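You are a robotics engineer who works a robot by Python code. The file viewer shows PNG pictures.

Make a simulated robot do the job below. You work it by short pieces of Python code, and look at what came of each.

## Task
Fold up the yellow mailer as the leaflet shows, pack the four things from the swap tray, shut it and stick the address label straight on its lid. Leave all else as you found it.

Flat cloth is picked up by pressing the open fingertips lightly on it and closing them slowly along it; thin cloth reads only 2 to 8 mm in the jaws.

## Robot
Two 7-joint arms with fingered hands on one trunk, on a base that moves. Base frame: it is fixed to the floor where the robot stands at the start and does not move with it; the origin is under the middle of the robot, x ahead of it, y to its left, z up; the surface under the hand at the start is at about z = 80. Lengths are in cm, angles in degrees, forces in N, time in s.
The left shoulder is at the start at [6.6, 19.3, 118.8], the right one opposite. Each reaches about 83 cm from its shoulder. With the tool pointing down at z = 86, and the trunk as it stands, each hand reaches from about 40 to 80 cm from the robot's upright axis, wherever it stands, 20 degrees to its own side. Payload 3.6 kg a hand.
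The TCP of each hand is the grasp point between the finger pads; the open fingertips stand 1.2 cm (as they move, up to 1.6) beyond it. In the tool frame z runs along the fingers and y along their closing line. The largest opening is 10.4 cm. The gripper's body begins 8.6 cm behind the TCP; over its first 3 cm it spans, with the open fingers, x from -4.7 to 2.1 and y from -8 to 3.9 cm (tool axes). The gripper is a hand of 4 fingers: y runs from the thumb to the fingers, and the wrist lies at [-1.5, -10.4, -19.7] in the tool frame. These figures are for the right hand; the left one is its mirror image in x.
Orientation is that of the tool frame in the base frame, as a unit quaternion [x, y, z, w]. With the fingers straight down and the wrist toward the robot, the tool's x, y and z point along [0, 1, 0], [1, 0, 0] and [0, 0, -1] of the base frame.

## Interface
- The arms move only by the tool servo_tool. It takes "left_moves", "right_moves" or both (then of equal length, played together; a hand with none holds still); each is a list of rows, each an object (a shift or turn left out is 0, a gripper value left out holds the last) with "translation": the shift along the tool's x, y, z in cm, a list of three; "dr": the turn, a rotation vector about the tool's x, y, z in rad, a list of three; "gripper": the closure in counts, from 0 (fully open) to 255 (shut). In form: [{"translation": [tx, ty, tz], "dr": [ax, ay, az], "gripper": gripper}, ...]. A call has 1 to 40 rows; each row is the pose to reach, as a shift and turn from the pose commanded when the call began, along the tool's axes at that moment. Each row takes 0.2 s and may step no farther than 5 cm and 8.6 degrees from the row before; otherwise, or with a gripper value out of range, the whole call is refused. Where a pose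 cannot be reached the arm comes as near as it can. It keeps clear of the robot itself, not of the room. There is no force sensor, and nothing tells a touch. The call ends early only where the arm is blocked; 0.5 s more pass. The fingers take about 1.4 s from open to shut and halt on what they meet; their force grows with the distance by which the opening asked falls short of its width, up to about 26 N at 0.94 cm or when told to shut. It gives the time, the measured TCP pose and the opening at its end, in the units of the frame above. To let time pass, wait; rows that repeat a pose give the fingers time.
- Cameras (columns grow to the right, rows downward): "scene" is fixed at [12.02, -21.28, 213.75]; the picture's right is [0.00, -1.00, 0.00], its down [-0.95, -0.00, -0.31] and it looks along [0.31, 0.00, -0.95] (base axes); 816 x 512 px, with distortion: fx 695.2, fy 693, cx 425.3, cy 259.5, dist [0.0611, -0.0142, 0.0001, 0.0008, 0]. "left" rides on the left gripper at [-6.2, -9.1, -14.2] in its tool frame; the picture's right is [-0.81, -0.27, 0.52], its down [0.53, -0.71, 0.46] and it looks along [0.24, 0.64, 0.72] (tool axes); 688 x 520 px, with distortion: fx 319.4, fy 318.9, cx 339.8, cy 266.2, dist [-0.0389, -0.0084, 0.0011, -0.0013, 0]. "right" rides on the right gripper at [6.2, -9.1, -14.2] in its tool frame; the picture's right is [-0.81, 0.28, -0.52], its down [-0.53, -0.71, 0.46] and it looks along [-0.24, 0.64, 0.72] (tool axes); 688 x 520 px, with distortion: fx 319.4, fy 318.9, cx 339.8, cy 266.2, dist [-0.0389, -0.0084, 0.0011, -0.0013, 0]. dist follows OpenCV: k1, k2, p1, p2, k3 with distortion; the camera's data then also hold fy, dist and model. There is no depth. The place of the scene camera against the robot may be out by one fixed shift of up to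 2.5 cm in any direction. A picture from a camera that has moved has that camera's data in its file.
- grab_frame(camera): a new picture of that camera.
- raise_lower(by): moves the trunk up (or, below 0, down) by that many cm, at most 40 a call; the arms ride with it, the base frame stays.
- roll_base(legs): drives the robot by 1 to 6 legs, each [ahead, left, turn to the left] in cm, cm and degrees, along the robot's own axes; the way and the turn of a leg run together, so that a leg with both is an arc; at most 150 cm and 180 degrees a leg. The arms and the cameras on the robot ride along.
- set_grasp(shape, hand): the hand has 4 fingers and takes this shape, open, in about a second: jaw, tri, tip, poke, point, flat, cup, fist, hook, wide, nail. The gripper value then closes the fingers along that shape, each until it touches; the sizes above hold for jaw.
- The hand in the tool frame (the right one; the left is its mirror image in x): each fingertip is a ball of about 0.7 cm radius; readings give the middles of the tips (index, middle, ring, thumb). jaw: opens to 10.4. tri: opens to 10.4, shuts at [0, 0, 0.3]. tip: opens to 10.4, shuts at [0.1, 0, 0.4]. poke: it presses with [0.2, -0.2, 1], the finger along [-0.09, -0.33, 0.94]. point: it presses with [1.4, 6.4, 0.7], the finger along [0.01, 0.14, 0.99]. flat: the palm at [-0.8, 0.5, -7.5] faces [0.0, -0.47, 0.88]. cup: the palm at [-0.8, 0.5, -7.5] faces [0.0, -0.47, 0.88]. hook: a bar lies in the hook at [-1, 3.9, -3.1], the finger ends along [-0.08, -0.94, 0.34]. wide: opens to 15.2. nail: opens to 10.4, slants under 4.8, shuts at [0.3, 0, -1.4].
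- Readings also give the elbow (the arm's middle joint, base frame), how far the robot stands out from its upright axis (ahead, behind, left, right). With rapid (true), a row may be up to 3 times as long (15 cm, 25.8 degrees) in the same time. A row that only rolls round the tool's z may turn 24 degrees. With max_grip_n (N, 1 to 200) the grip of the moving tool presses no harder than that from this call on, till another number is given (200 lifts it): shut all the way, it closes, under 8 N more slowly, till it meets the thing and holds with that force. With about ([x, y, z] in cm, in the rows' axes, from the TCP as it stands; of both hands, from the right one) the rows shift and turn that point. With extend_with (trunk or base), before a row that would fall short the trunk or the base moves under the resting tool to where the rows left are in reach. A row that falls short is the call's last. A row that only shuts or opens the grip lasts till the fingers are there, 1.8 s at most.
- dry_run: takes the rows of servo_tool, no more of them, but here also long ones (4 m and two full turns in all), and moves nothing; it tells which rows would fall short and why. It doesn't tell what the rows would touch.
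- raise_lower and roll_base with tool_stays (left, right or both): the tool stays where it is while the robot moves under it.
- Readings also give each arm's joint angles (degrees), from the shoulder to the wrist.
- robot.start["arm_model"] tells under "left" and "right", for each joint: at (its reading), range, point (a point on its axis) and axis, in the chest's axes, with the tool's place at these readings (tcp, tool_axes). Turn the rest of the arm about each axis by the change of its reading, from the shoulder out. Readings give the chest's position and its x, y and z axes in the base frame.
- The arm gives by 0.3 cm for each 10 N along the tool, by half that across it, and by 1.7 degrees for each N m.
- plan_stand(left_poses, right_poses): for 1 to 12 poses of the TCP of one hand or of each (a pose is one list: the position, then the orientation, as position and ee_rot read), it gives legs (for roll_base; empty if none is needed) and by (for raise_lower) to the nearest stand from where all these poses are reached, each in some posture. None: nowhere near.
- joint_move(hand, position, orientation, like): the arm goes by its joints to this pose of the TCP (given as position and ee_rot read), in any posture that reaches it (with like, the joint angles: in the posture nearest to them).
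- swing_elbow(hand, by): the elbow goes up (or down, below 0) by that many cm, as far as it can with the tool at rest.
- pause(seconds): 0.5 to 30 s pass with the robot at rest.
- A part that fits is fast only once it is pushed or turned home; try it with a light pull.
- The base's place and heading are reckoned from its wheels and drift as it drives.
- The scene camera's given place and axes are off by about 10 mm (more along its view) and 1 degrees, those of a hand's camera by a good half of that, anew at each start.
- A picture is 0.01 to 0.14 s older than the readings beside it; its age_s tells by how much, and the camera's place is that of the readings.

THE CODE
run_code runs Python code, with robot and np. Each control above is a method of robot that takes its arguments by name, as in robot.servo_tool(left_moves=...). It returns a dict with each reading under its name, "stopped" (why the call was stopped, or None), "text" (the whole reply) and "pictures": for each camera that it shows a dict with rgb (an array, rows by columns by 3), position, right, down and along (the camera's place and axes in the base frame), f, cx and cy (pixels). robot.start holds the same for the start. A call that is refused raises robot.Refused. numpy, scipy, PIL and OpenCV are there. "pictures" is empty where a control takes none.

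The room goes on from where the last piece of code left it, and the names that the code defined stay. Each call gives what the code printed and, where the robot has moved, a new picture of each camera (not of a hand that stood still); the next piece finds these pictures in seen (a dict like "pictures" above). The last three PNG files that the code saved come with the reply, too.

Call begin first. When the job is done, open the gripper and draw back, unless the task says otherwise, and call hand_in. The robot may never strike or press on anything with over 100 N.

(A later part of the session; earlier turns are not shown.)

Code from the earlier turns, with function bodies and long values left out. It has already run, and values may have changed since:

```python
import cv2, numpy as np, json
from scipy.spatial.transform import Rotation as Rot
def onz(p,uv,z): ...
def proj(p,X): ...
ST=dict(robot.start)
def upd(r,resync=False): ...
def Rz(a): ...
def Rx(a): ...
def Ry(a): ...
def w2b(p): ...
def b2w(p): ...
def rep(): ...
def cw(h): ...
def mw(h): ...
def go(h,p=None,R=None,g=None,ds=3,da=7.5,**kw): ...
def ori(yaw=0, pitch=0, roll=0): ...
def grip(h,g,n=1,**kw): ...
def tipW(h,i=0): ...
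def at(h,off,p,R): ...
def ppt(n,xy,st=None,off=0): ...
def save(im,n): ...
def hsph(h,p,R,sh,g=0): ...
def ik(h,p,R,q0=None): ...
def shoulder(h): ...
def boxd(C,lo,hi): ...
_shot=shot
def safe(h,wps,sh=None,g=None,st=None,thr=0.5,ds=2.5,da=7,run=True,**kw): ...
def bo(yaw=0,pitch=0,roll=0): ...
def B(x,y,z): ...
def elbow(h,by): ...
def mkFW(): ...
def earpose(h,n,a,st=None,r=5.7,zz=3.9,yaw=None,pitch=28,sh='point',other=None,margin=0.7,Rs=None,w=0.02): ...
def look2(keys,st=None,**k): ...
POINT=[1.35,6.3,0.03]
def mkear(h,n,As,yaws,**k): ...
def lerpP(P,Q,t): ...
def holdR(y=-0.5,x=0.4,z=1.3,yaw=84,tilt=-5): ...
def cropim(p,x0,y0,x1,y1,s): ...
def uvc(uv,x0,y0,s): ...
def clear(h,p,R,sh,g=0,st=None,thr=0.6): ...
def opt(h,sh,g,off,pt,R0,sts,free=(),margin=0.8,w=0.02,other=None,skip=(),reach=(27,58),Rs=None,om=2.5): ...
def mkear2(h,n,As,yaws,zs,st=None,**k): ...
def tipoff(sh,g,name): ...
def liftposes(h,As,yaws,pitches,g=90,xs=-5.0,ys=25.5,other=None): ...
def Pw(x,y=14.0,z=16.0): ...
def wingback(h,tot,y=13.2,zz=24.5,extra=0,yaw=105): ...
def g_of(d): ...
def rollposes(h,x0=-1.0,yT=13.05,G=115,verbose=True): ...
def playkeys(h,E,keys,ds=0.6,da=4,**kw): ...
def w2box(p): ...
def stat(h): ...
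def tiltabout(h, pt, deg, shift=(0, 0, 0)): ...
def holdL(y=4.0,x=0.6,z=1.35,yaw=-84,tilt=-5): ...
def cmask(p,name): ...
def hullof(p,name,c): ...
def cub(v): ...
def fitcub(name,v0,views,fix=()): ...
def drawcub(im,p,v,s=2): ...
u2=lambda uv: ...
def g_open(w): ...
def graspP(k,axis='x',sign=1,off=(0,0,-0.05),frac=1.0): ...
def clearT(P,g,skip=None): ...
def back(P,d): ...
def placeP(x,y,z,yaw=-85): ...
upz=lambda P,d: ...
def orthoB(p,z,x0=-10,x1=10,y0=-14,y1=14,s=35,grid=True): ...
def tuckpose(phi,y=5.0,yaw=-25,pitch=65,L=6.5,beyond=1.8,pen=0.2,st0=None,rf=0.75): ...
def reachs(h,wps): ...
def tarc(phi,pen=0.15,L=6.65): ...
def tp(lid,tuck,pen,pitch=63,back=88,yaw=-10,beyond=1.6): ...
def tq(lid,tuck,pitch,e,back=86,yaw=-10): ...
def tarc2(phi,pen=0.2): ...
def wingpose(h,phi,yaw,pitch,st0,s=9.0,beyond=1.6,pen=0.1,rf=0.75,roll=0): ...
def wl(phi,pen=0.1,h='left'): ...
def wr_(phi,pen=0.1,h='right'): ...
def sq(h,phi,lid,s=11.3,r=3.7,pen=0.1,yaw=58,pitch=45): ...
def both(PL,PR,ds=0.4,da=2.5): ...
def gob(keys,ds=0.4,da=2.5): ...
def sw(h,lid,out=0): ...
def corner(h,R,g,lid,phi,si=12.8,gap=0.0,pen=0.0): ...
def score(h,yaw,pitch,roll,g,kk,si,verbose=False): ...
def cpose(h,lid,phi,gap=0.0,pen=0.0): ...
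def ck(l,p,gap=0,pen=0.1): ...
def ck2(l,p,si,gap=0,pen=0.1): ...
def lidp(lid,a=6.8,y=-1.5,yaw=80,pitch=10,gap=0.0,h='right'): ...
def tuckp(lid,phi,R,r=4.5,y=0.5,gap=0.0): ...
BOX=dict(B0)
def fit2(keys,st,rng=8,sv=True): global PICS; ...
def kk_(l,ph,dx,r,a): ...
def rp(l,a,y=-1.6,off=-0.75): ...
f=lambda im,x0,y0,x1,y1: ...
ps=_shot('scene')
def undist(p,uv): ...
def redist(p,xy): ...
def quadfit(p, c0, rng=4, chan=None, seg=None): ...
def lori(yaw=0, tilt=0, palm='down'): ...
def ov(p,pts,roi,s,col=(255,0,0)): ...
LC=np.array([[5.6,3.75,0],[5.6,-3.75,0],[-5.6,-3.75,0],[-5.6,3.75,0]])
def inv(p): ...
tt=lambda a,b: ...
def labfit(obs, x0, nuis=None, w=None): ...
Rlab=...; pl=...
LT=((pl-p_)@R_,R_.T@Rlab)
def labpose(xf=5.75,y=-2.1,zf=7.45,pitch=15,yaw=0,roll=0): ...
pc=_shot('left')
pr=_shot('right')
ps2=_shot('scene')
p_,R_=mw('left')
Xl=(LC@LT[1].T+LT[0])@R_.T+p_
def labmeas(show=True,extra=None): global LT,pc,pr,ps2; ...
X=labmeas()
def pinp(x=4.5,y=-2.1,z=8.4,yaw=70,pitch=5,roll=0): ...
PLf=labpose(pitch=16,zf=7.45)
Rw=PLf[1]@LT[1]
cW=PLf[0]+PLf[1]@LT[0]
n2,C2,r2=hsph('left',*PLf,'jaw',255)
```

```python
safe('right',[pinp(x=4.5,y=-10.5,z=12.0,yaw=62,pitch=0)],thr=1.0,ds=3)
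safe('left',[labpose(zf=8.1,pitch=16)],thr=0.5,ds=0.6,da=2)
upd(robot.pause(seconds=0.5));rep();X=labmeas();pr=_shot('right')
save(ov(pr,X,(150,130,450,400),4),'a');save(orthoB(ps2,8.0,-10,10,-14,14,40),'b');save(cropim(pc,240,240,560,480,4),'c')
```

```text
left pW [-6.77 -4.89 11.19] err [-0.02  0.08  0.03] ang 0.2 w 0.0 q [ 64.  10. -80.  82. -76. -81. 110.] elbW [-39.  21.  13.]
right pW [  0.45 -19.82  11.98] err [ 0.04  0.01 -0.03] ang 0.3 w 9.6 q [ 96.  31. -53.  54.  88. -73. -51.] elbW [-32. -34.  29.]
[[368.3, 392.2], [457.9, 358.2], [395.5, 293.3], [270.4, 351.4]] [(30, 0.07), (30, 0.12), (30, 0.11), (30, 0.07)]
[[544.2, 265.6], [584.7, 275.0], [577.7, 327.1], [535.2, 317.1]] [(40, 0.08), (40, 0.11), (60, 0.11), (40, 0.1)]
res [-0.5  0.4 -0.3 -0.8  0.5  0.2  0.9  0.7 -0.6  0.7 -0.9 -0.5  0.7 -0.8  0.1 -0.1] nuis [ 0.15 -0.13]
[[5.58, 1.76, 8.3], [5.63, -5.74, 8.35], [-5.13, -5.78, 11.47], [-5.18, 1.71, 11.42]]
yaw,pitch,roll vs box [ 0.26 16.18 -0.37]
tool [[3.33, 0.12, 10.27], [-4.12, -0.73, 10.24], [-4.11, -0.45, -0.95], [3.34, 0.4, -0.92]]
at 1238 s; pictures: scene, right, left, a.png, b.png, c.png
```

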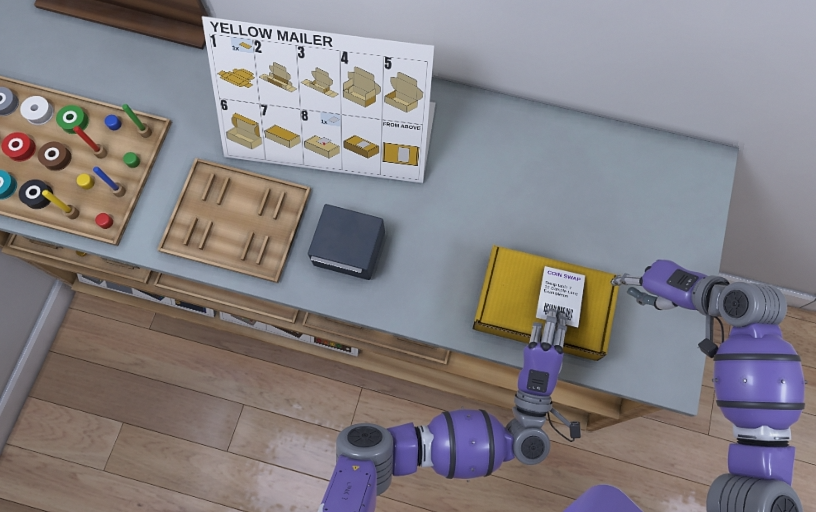

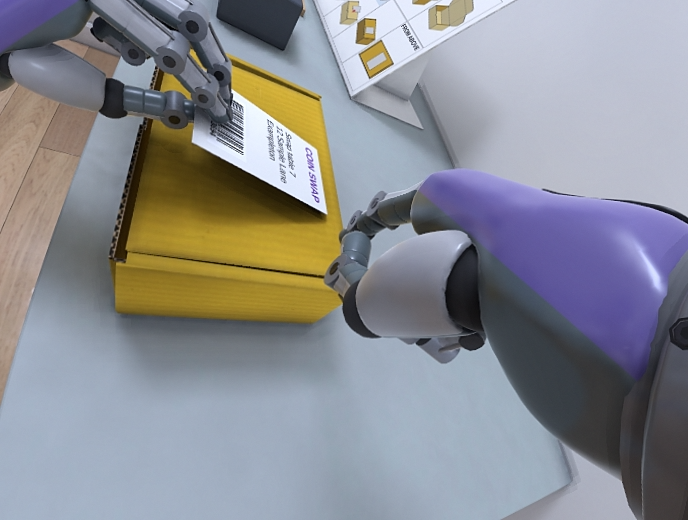

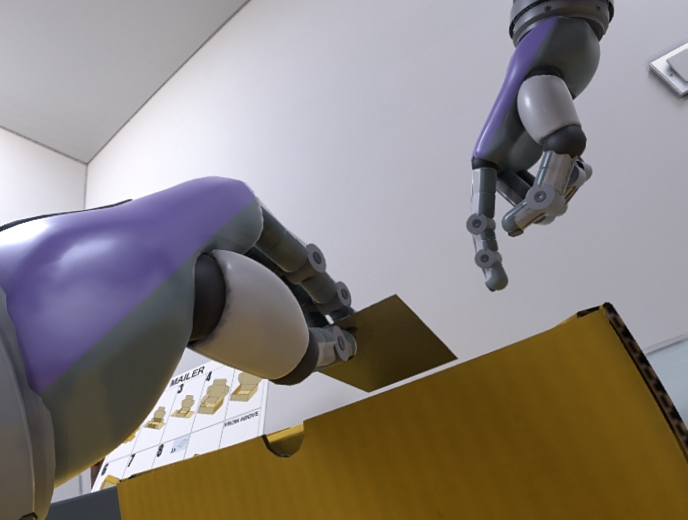

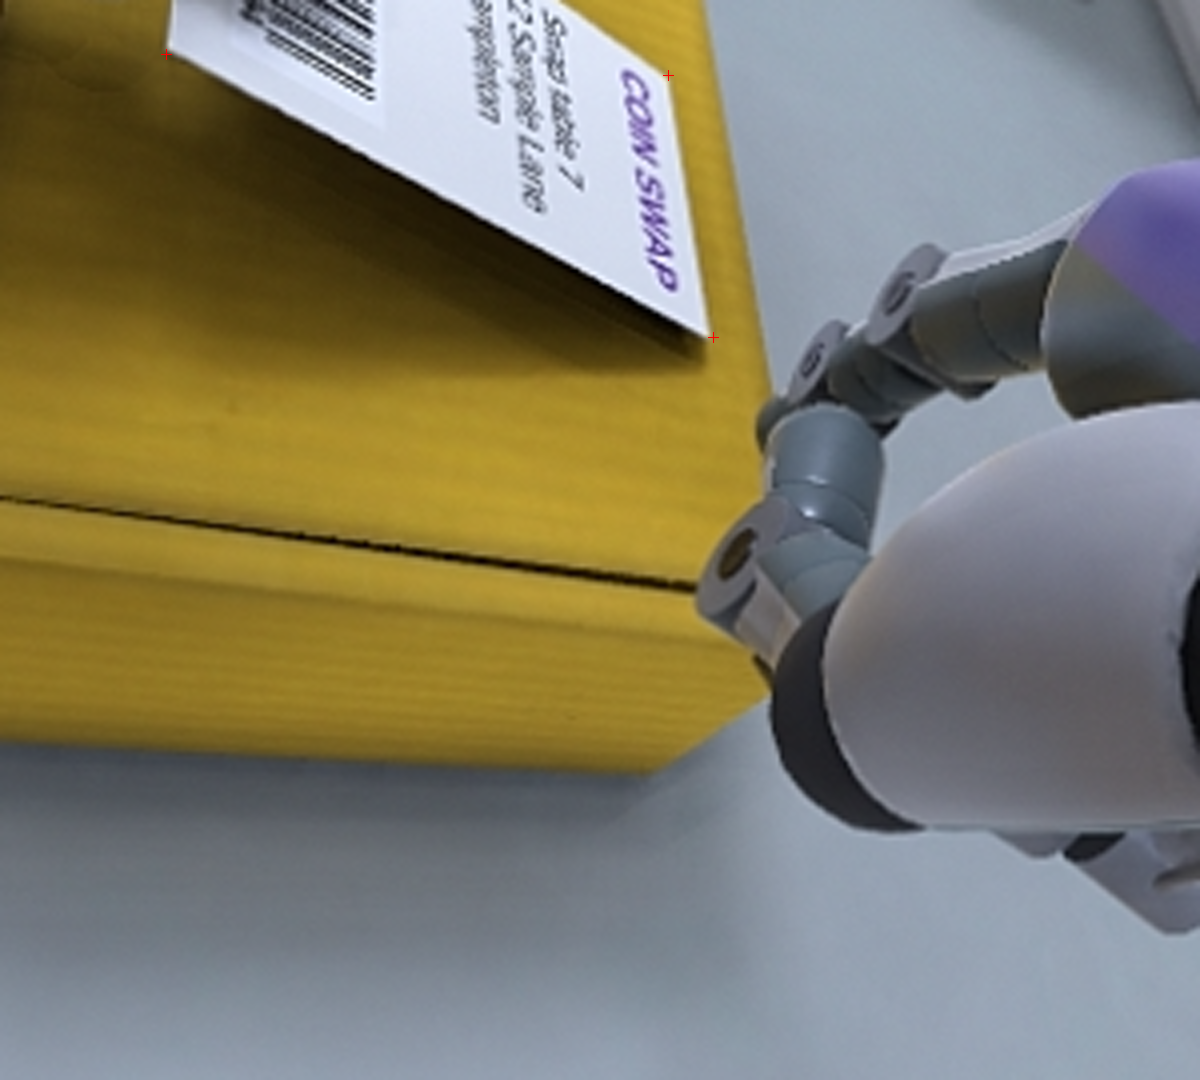

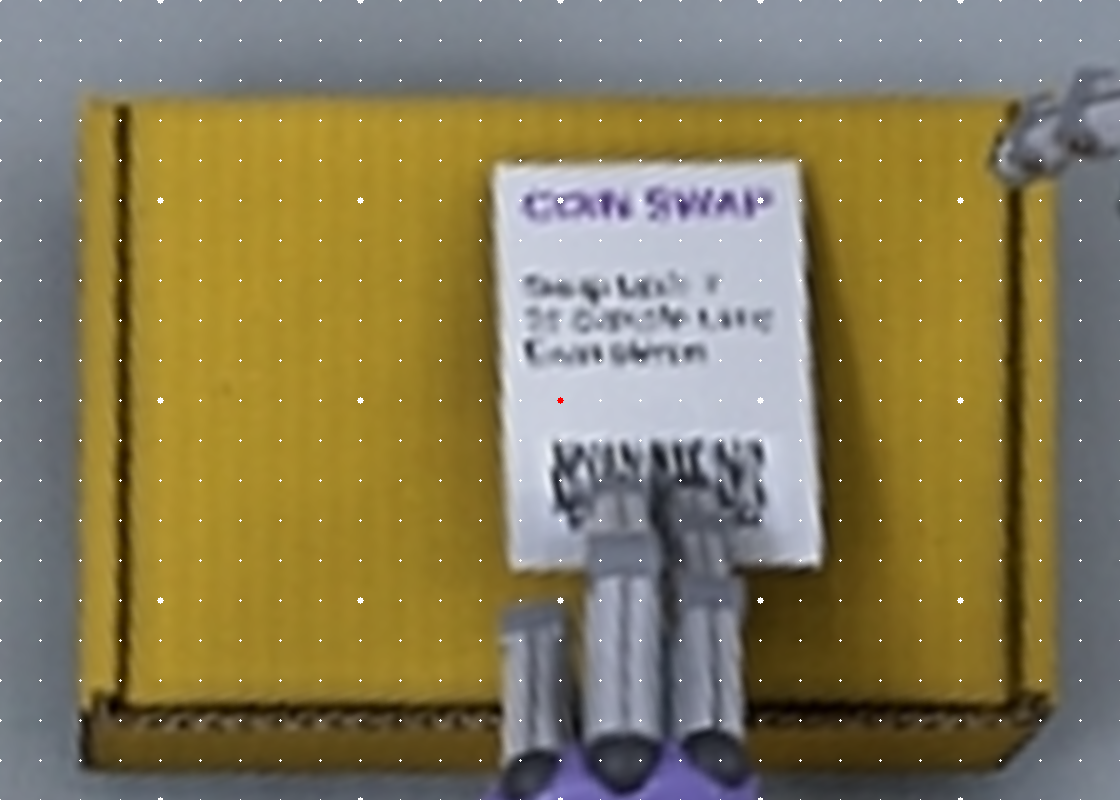

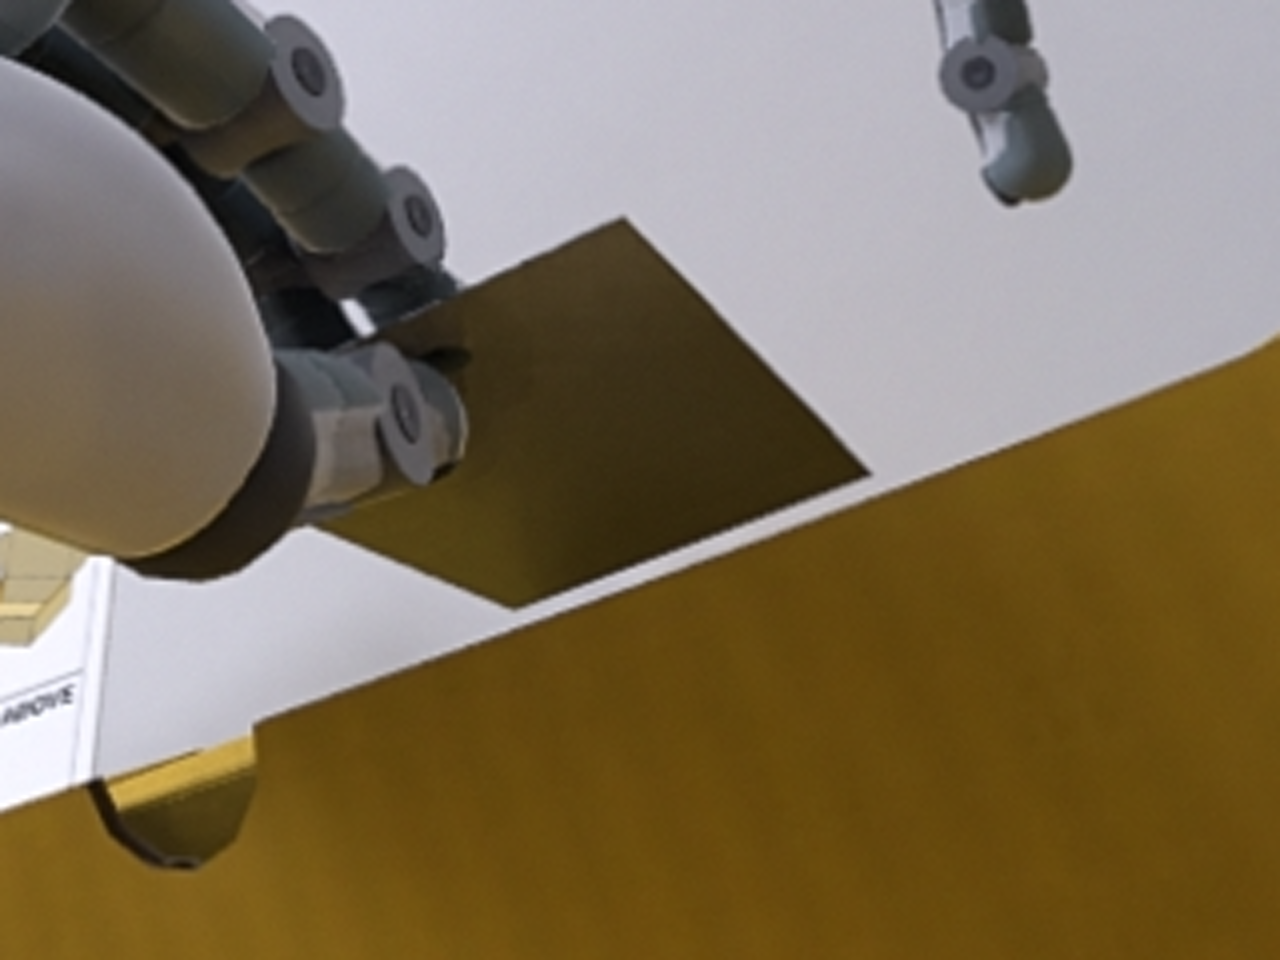

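```python
go('left',*labpose(xf=5.65,y=-2.22,zf=8.0,pitch=16),ds=0.25,da=1)
go('left',*labpose(xf=5.65,y=-2.22,zf=7.35,pitch=16),ds=0.2,da=1)
upd(robot.pause(seconds=0.5));rep();print(np.round(ST['left_fingertips'],2).tolist())
pr=_shot('right');ps2=_shot('scene');pc=_shot('left')
p_,R_=mw('left');X=(LC@LT[1].T+LT[0])@R_.T+p_;print(np.array([w2box(x) for x in X]).round(2).tolist())
cs,i2=quadfit(ps2,proj(ps2,w2b(X+[0.15,-0.15,0])),rng=3,chan='b',seg=[None,None,np.r_[tt(.06,.2),tt(.84,.94)],None])
print([w2box(b2w(onz(ps2,[c],w2b(x)[2]))).round(2).tolist() for c,x in zip(cs,X)])
save(ov(pr,X,(90,50,370,300),5),'a');save(orthoB(ps2,7.45,-10,10,-14,14,40),'b')
```

```text
left pW [-6.71 -5.1  10.18] err [ 0.01 -0.02 -0.01] ang 0.5 w 0.0 q [ 63.  10. -81.  79. -77. -81. 113.] elbW [-39.  21.  13.]
right pW [  0.45 -19.81  11.98] err [ 0.04  0.02 -0.03] ang 0.3 w 9.6 q [ 96.  31. -53.  54.  88. -73. -51.] elbW [-32. -34.  29.]
[[-0.77, 0.27, 0.33], [0.88, 0.58, 0.31], [2.55, -0.44, -6.53], [-0.06, -0.72, 0.32]]
[[5.68, 1.42, 7.33], [5.63, -6.08, 7.36], [-5.13, -5.99, 10.45], [-5.08, 1.51, 10.42]]
[[6.16, 1.42, 7.33], [6.16, -6.23, 7.36], [-4.99, -6.19, 10.45], [-5.02, 1.43, 10.42]]
at 1240 s; pictures: scene, left, a.png, b.png
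```

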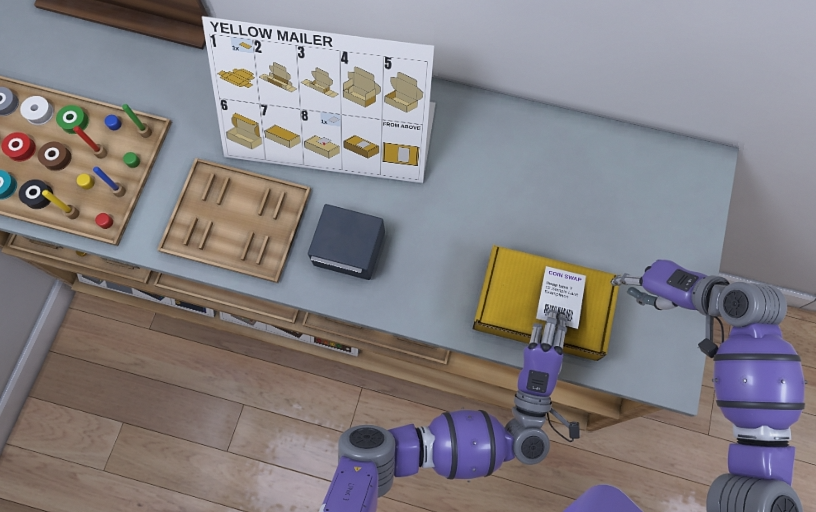

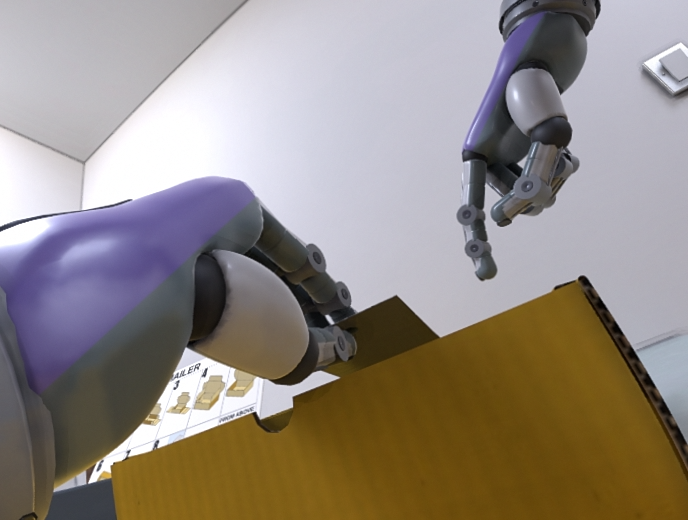

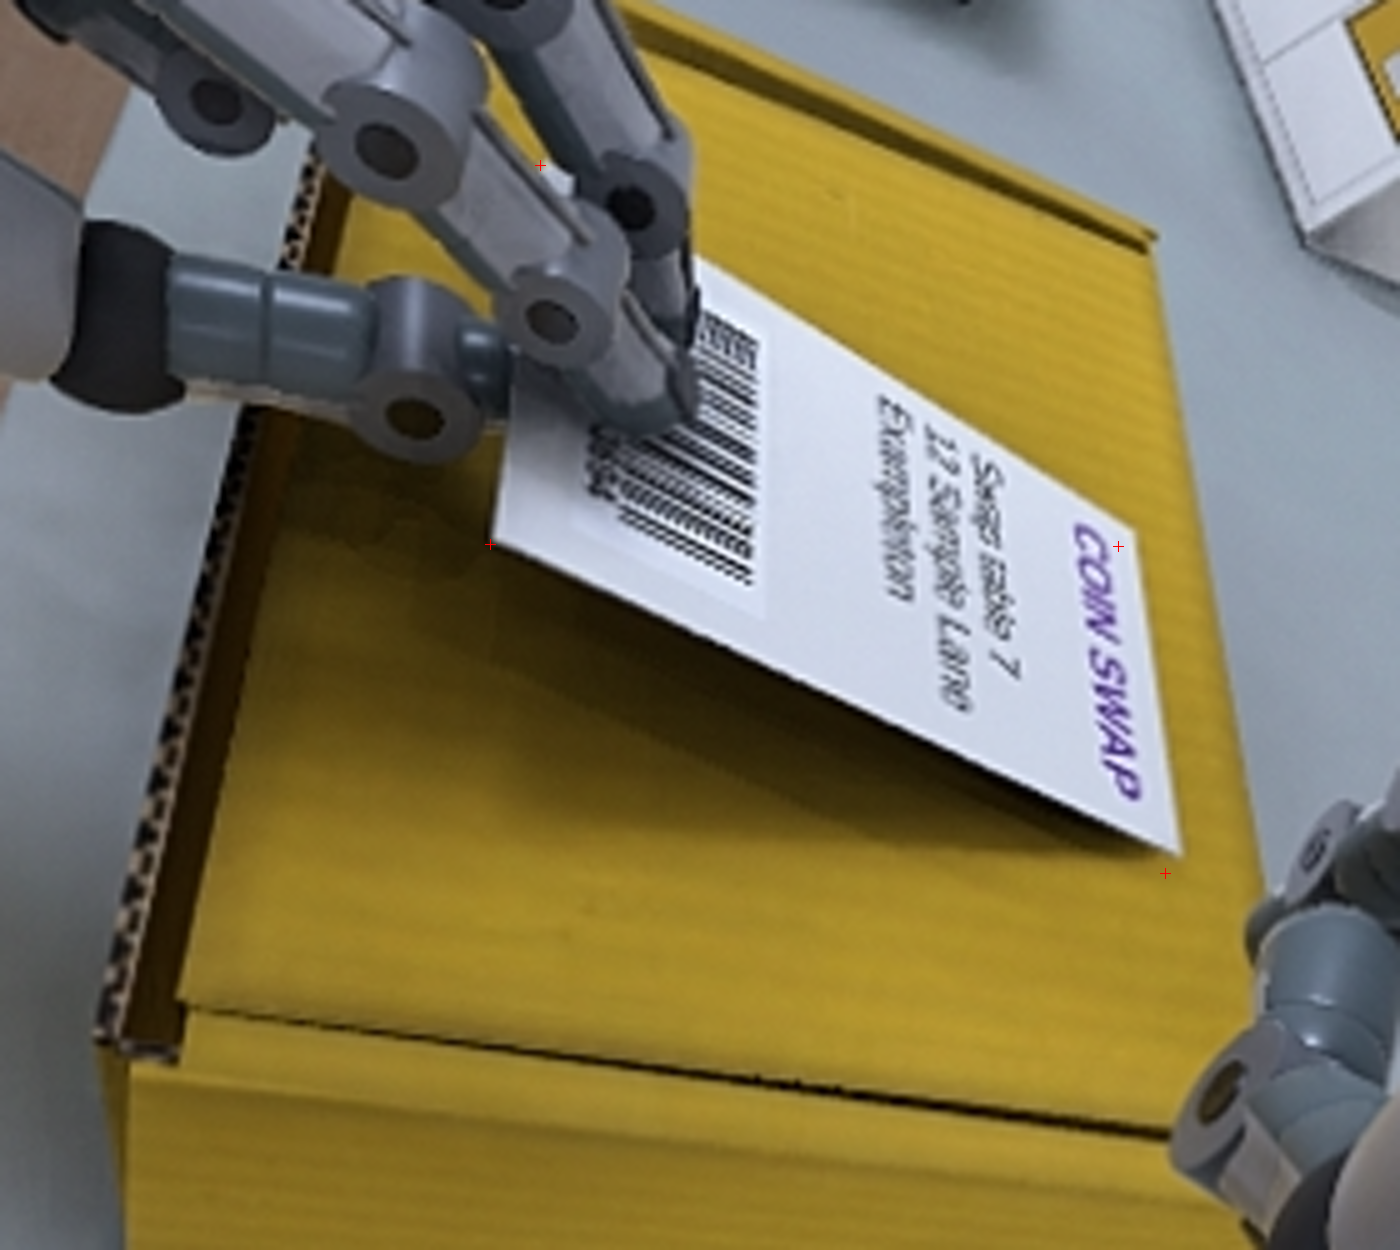

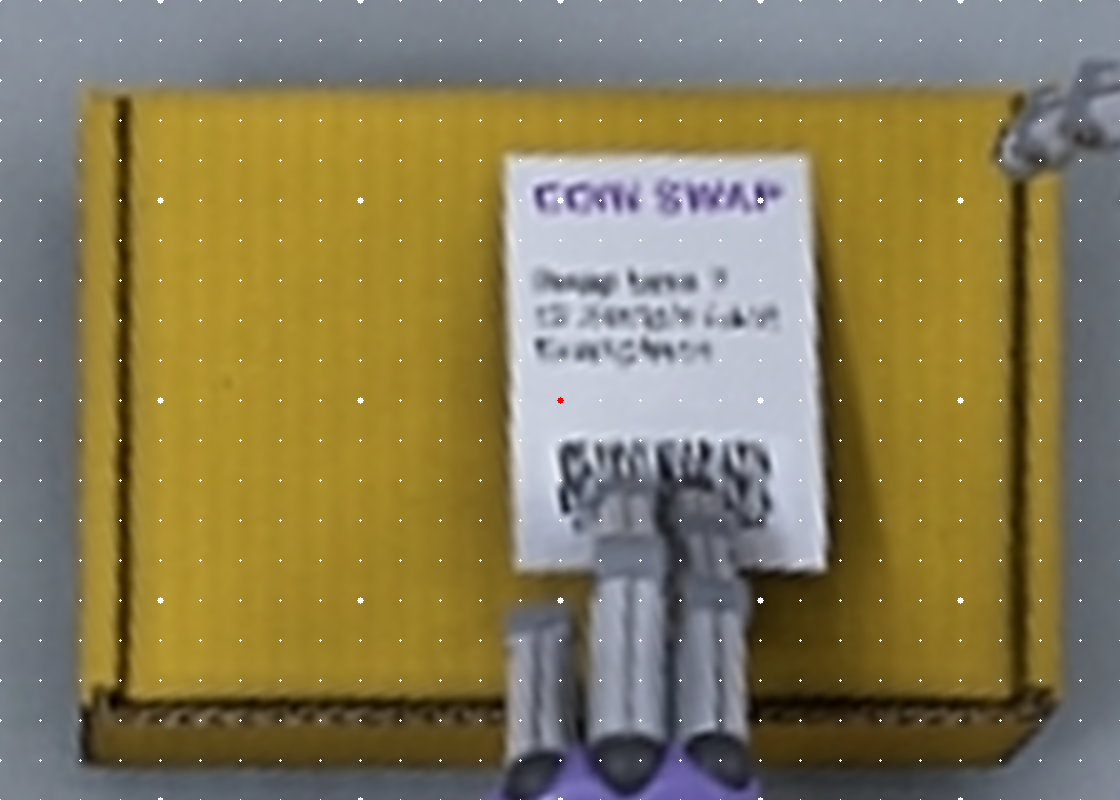

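```python
safe('right',[pinp(x=4.9,y=-2.3,z=11.5,yaw=62,pitch=0),pinp(x=4.9,y=-2.3,z=9.3,yaw=62,pitch=0)],thr=0.5,ds=1.5)
print('tip',w2box(tipW('right')).round(2))
for z in (8.6,8.25):
    go('right',*pinp(x=4.9,y=-2.3,z=z,yaw=62,pitch=0),ds=0.2);print(z,'tip',w2box(tipW('right')).round(2),np.round(ST['right_fingertips'][0],2))
rep();print(np.round(ST['left_fingertips'],2).tolist())
pr=_shot('right');ps2=_shot('scene')
save(cropim(pr,130,70,430,320,4),'a');save(orthoB(ps2,7.45,-10,10,-14,14,40),'b')
```

```text
tip [ 4.9  -2.27  9.34]
8.6 tip [ 4.93 -2.1   8.67] [ 1.36  6.25 -0.05]
8.25 tip [ 4.82 -2.15  8.4 ] [1.37 6.3  0.02]
left pW [-6.52 -5.02 10.19] err [0.21 0.06 0.  ] ang 0.5 w 0.0 q [ 63.  10. -81.  79. -77. -81. 113.] elbW [-39.  21.  13.]
right pW [  0.64 -11.52   8.39] err [-0.06  0.14  0.11] ang 0.2 w 9.6 q [ 93.  23. -55.  53.  83. -68. -45.] elbW [-31. -30.  27.]
[[-0.77, 0.27, 0.33], [0.88, 0.58, 0.31], [2.55, -0.44, -6.53], [-0.06, -0.72, 0.32]]
at 1244 s; pictures: scene, right, a.png, b.png
```

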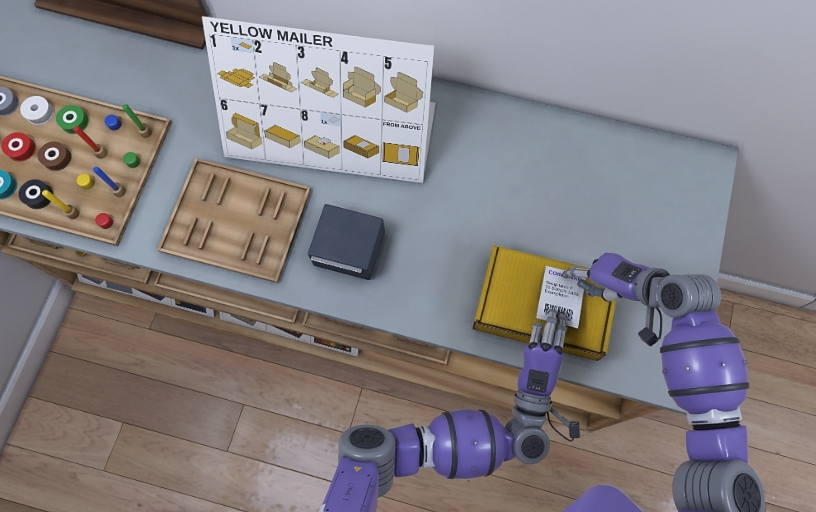

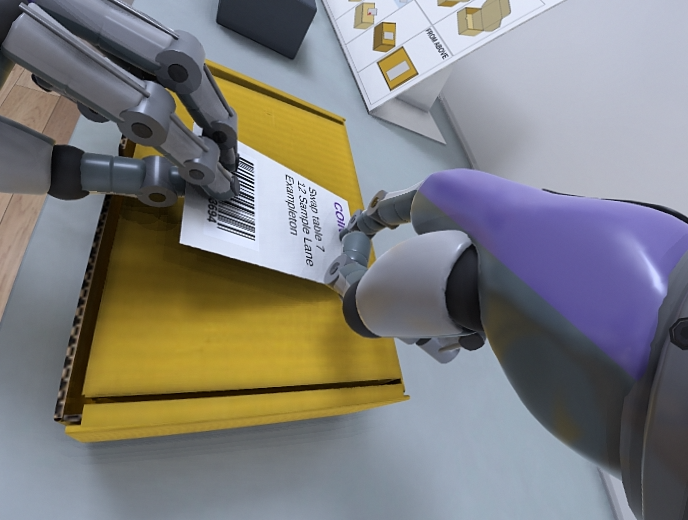

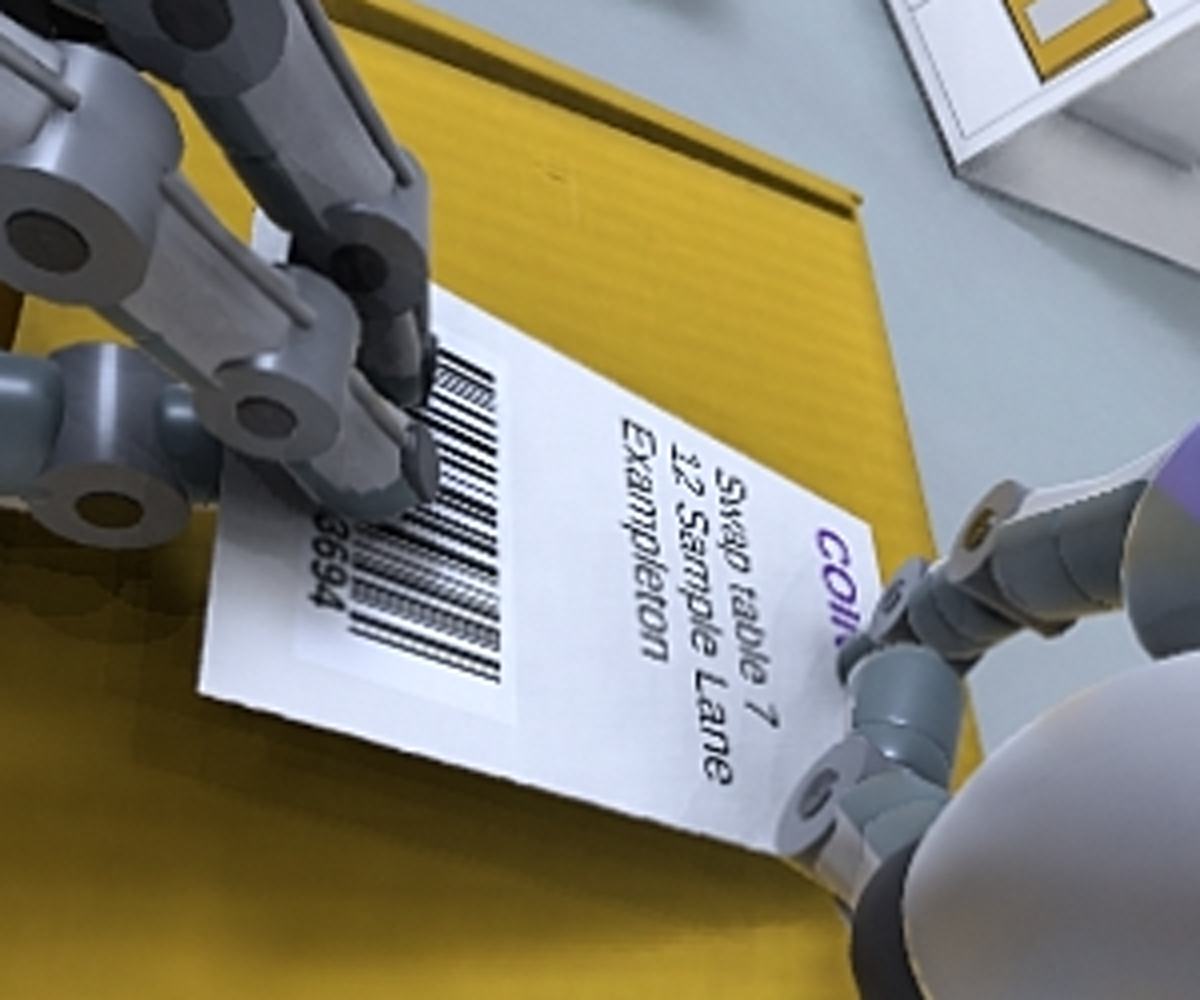

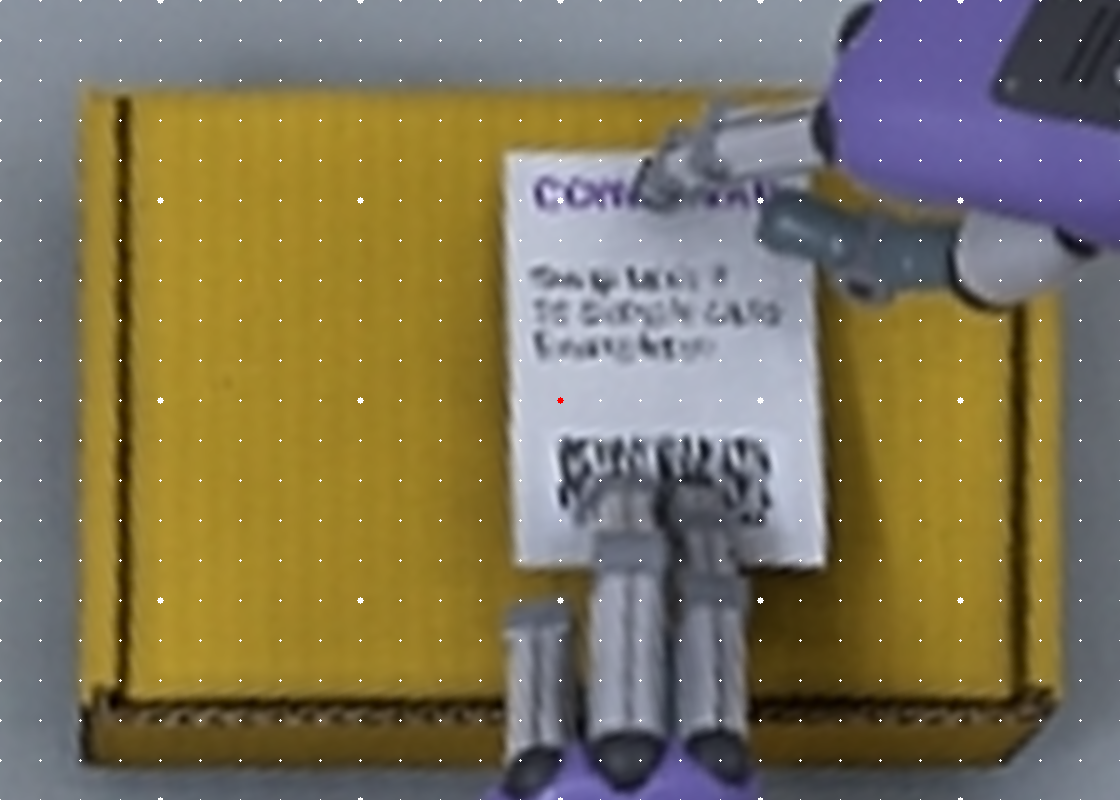

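```python
go('right',*pinp(x=4.9,y=-2.3,z=8.0,yaw=62,pitch=0),ds=0.15);print('tip',w2box(tipW('right')).round(2),np.round(ST['right_fingertips'][0],2));rep()
grip('left',226,n=3,max_grip_n=200);print(ST['left_gripper_width'],np.round(ST['left_fingertips'],2).tolist())
pr=_shot('right');save(cropim(pr,130,70,430,320,4),'a')
Pq=cw('left')
go('left',Pq[0]+[-3.2,0,0.6],Pq[1],ds=0.3);upd(robot.pause(seconds=0.7));rep();print('tip',w2box(tipW('right')).round(2))
pr=_shot('right');ps2=_shot('scene')
save(cropim(pr,80,70,430,350,4),'b');save(orthoB(ps2,7.4,-10,10,-14,14,40),'c')
```

```text
tip [ 4.85 -2.16  8.41] [1.37 6.3  0.02]
left pW [-6.55 -5.02 10.19] err [0.18 0.06 0.  ] ang 0.5 w 0.0 q [ 63.  10. -81.  79. -77. -81. 113.] elbW [-39.  21.  13.]
right pW [  0.66 -11.54   8.36] err [-0.03  0.13  0.33] ang 0.6 w 0.0 q [ 93.  23. -54.  53.  83. -67. -45.] elbW [-30. -30.  27.]
1.33 [[-0.84, 1.21, 0.42], [0.84, 1.35, 0.41], [2.42, -0.73, -5.59], [-0.07, -1.45, 0.33]]
left pW [-9.82 -4.99 10.74] err [ 0.11  0.09 -0.05] ang 0.4 w 1.34 q [ 61.  12. -82.  86. -78. -84. 109.] elbW [-40.  22.  12.]
right pW [  0.78 -11.6    8.1 ] err [0.09 0.06 0.07] ang 0.3 w 9.6 q [ 93.  22. -55.  52.  83. -67. -46.] elbW [-30. -30.  27.]
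tip [ 4.86 -2.31  8.16]
at 1250 s; pictures: scene, left, a.png, b.png, c.png
```

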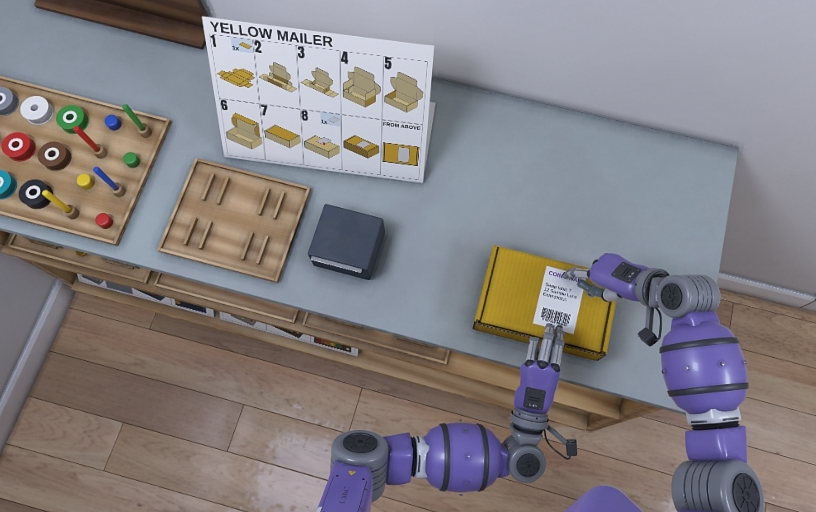

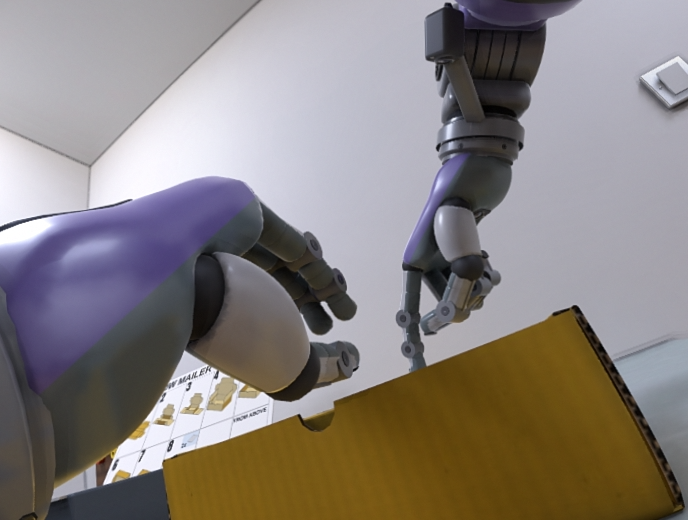

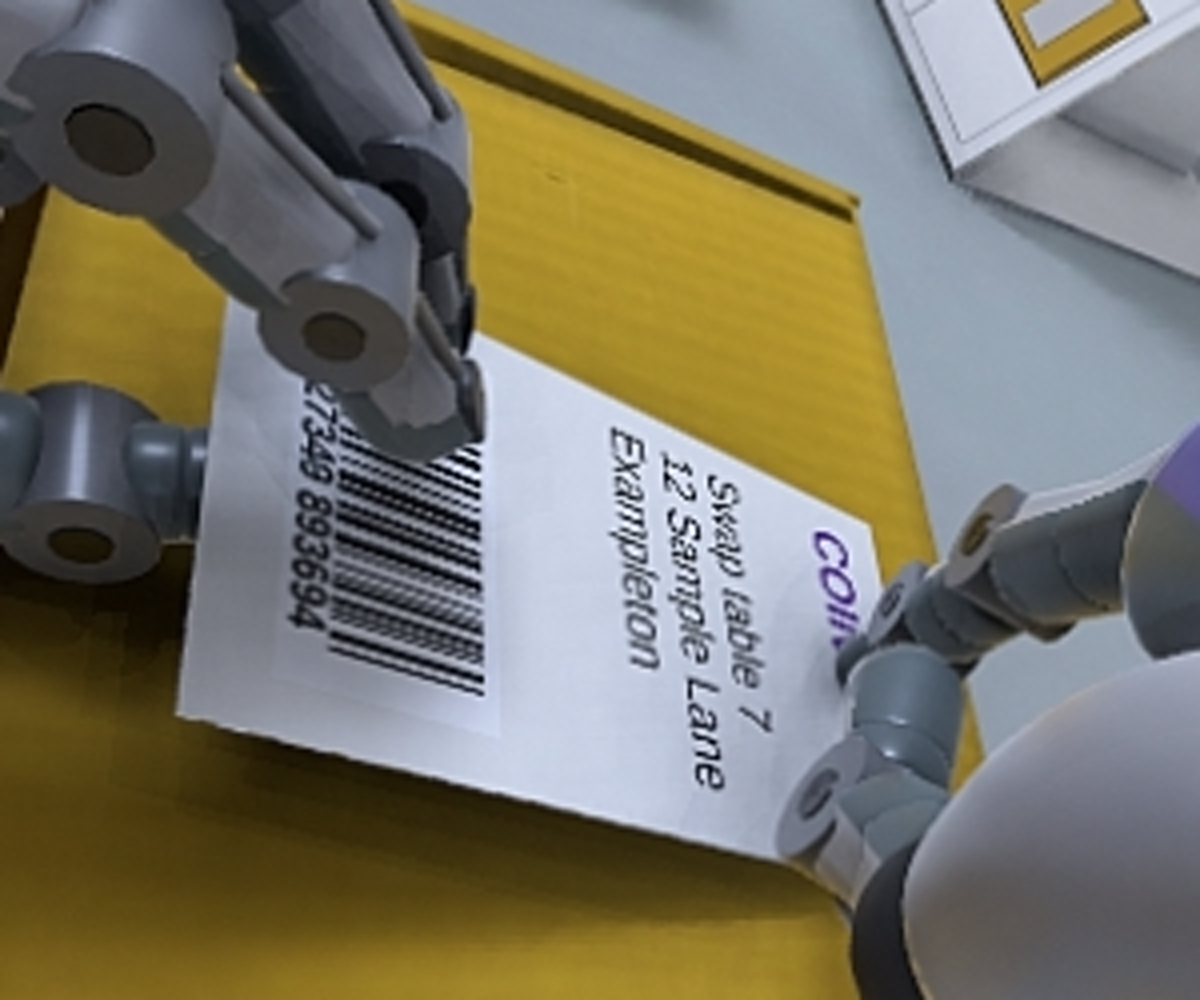

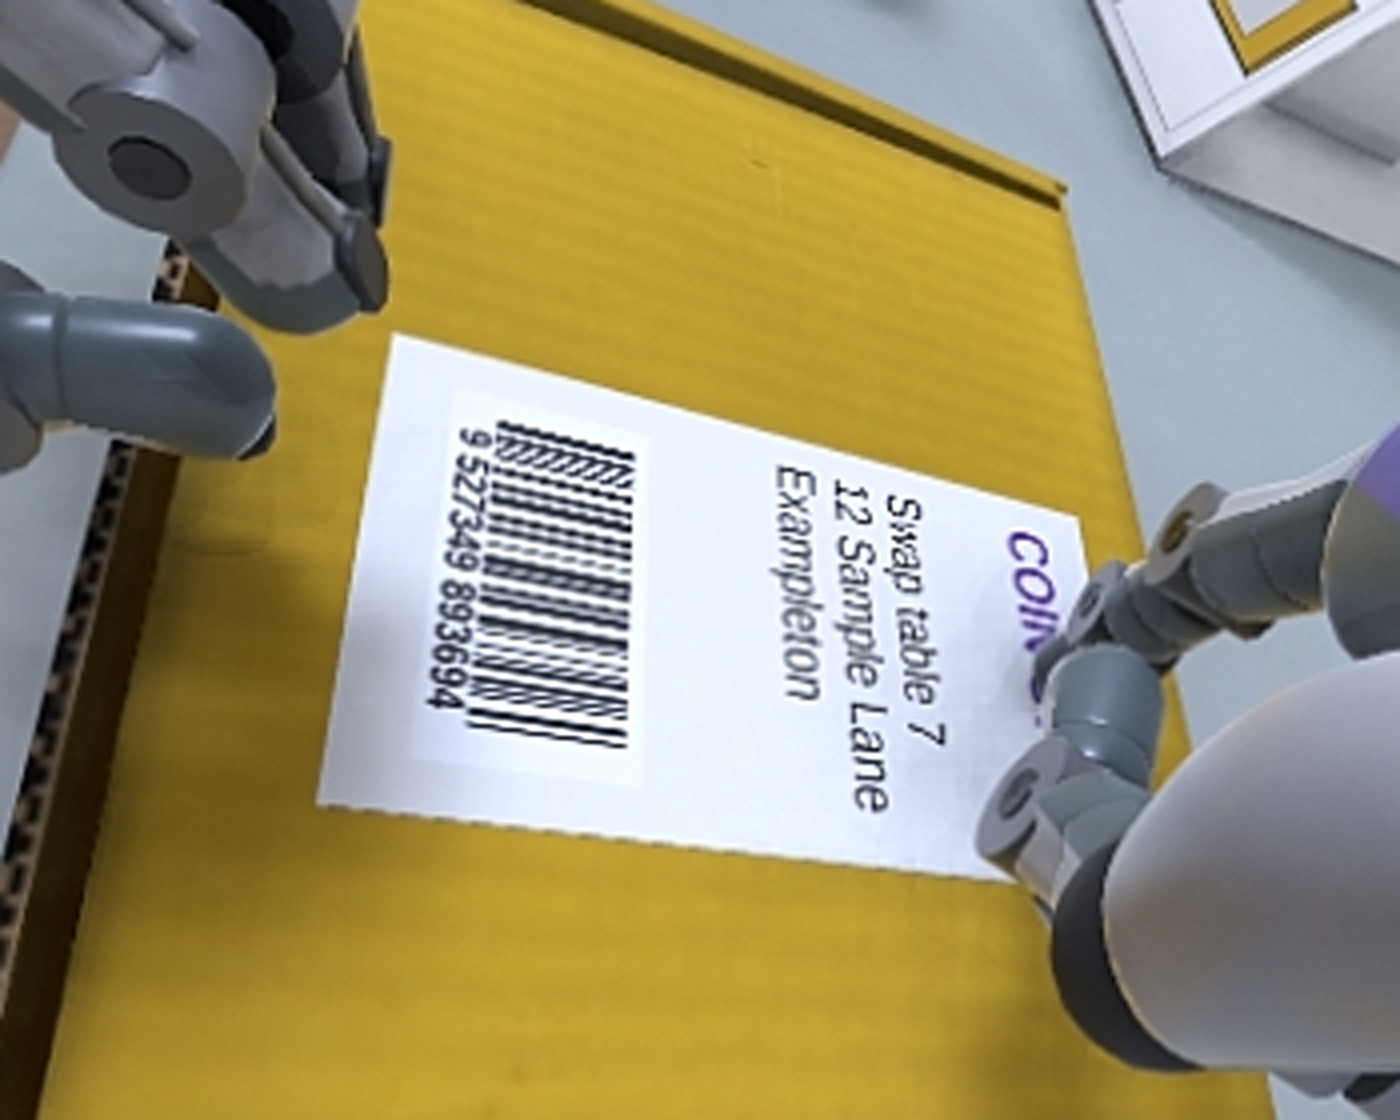

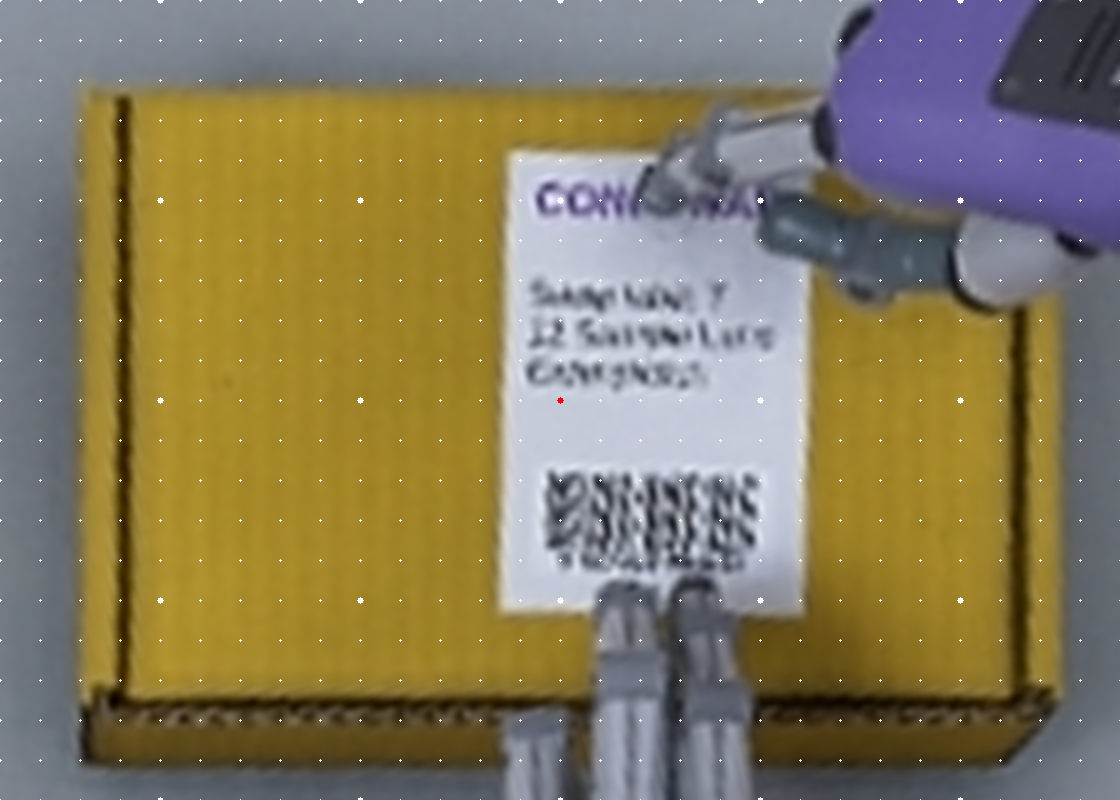

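```python
safe('left',[(Pq[0]+[-7,0,3],Pq[1]),(np.array([-17,12,20.]),lori(0,25))],thr=0.3,ds=2.5)
go('right',*pinp(x=4.9,y=-2.3,z=9.5,yaw=62,pitch=0),ds=0.4)
safe('right',[pinp(x=4.5,y=-12,z=14,yaw=62,pitch=0)],thr=0.5)
upd(robot.pause(seconds=0.7));rep()
def labon():
    global ps2,pr
    ps2=_shot('scene');pr=_shot('right')
    zl=lambda x:7.3+0.031*x
    X=np.array([B(x,y,zl(x)) for x,y in ((6.2,1.3),(6.1,-6.3),(-5.35,-6.1),(-5.25,1.5))])
    out={}
    for nm,p,d in (('scene',ps2,0),('right',pr,np.array([-0.2,0.25,0]))):
        c,i=quadfit(p,proj(p,w2b(X+d)),rng=3 if nm=='scene' else 7,chan='b')
        Y=np.array([w2box(b2w(onz(p,[u],w2b(x)[2]))) for u,x in zip(c,X)]);a=(Y[0]+Y[1]-Y[2]-Y[3])/2;b=(Y[0]+Y[3]-Y[1]-Y[2])/2
        print(nm,Y[:,:2].round(2).tolist(),'centre',Y.mean(0)[:2].round(2),'yaw',np.degrees([np.arctan2(a[1],a[0]),np.arctan2(-b[0],b[1])]).round(2),i);out[nm]=Y
    return out
Y0=labon()
save(cropim(pr,80,40,430,320,4),'b');save(orthoB(ps2,7.3,-10,10,-14,14,40),'c')
```

```text
left pW [-16.89  11.96  20.12] err [ 0.08 -0.04  0.08] ang 0.2 w 1.34 q [ 61.  53. -77. 138. -58. -80.  91.] elbW [-46.  42.  21.]
right pW [  0.36 -21.36  14.05] err [-0.02  0.03  0.01] ang 0.0 w 9.6 q [ 97.  32. -52.  53.  88. -76. -51.] elbW [-32. -35.  30.]
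scene [[6.21, 1.32], [6.09, -6.31], [-5.33, -6.12], [-5.21, 1.51]] centre [ 0.44 -2.4 ] yaw [-0.96 -0.91] [(40, 0.08), (40, 0.09), (40, 0.09), (40, 0.09)]
right [[5.97, 1.68], [5.8, -5.88], [-5.57, -5.65], [-5.38, 1.94]] centre [ 0.2  -1.97] yaw [-1.24 -1.36] [(40, 0.1), (40, 0.16), (40, 0.09), (40, 0.09)]
at 1256 s; pictures: scene, right, left, b.png, c.png
```

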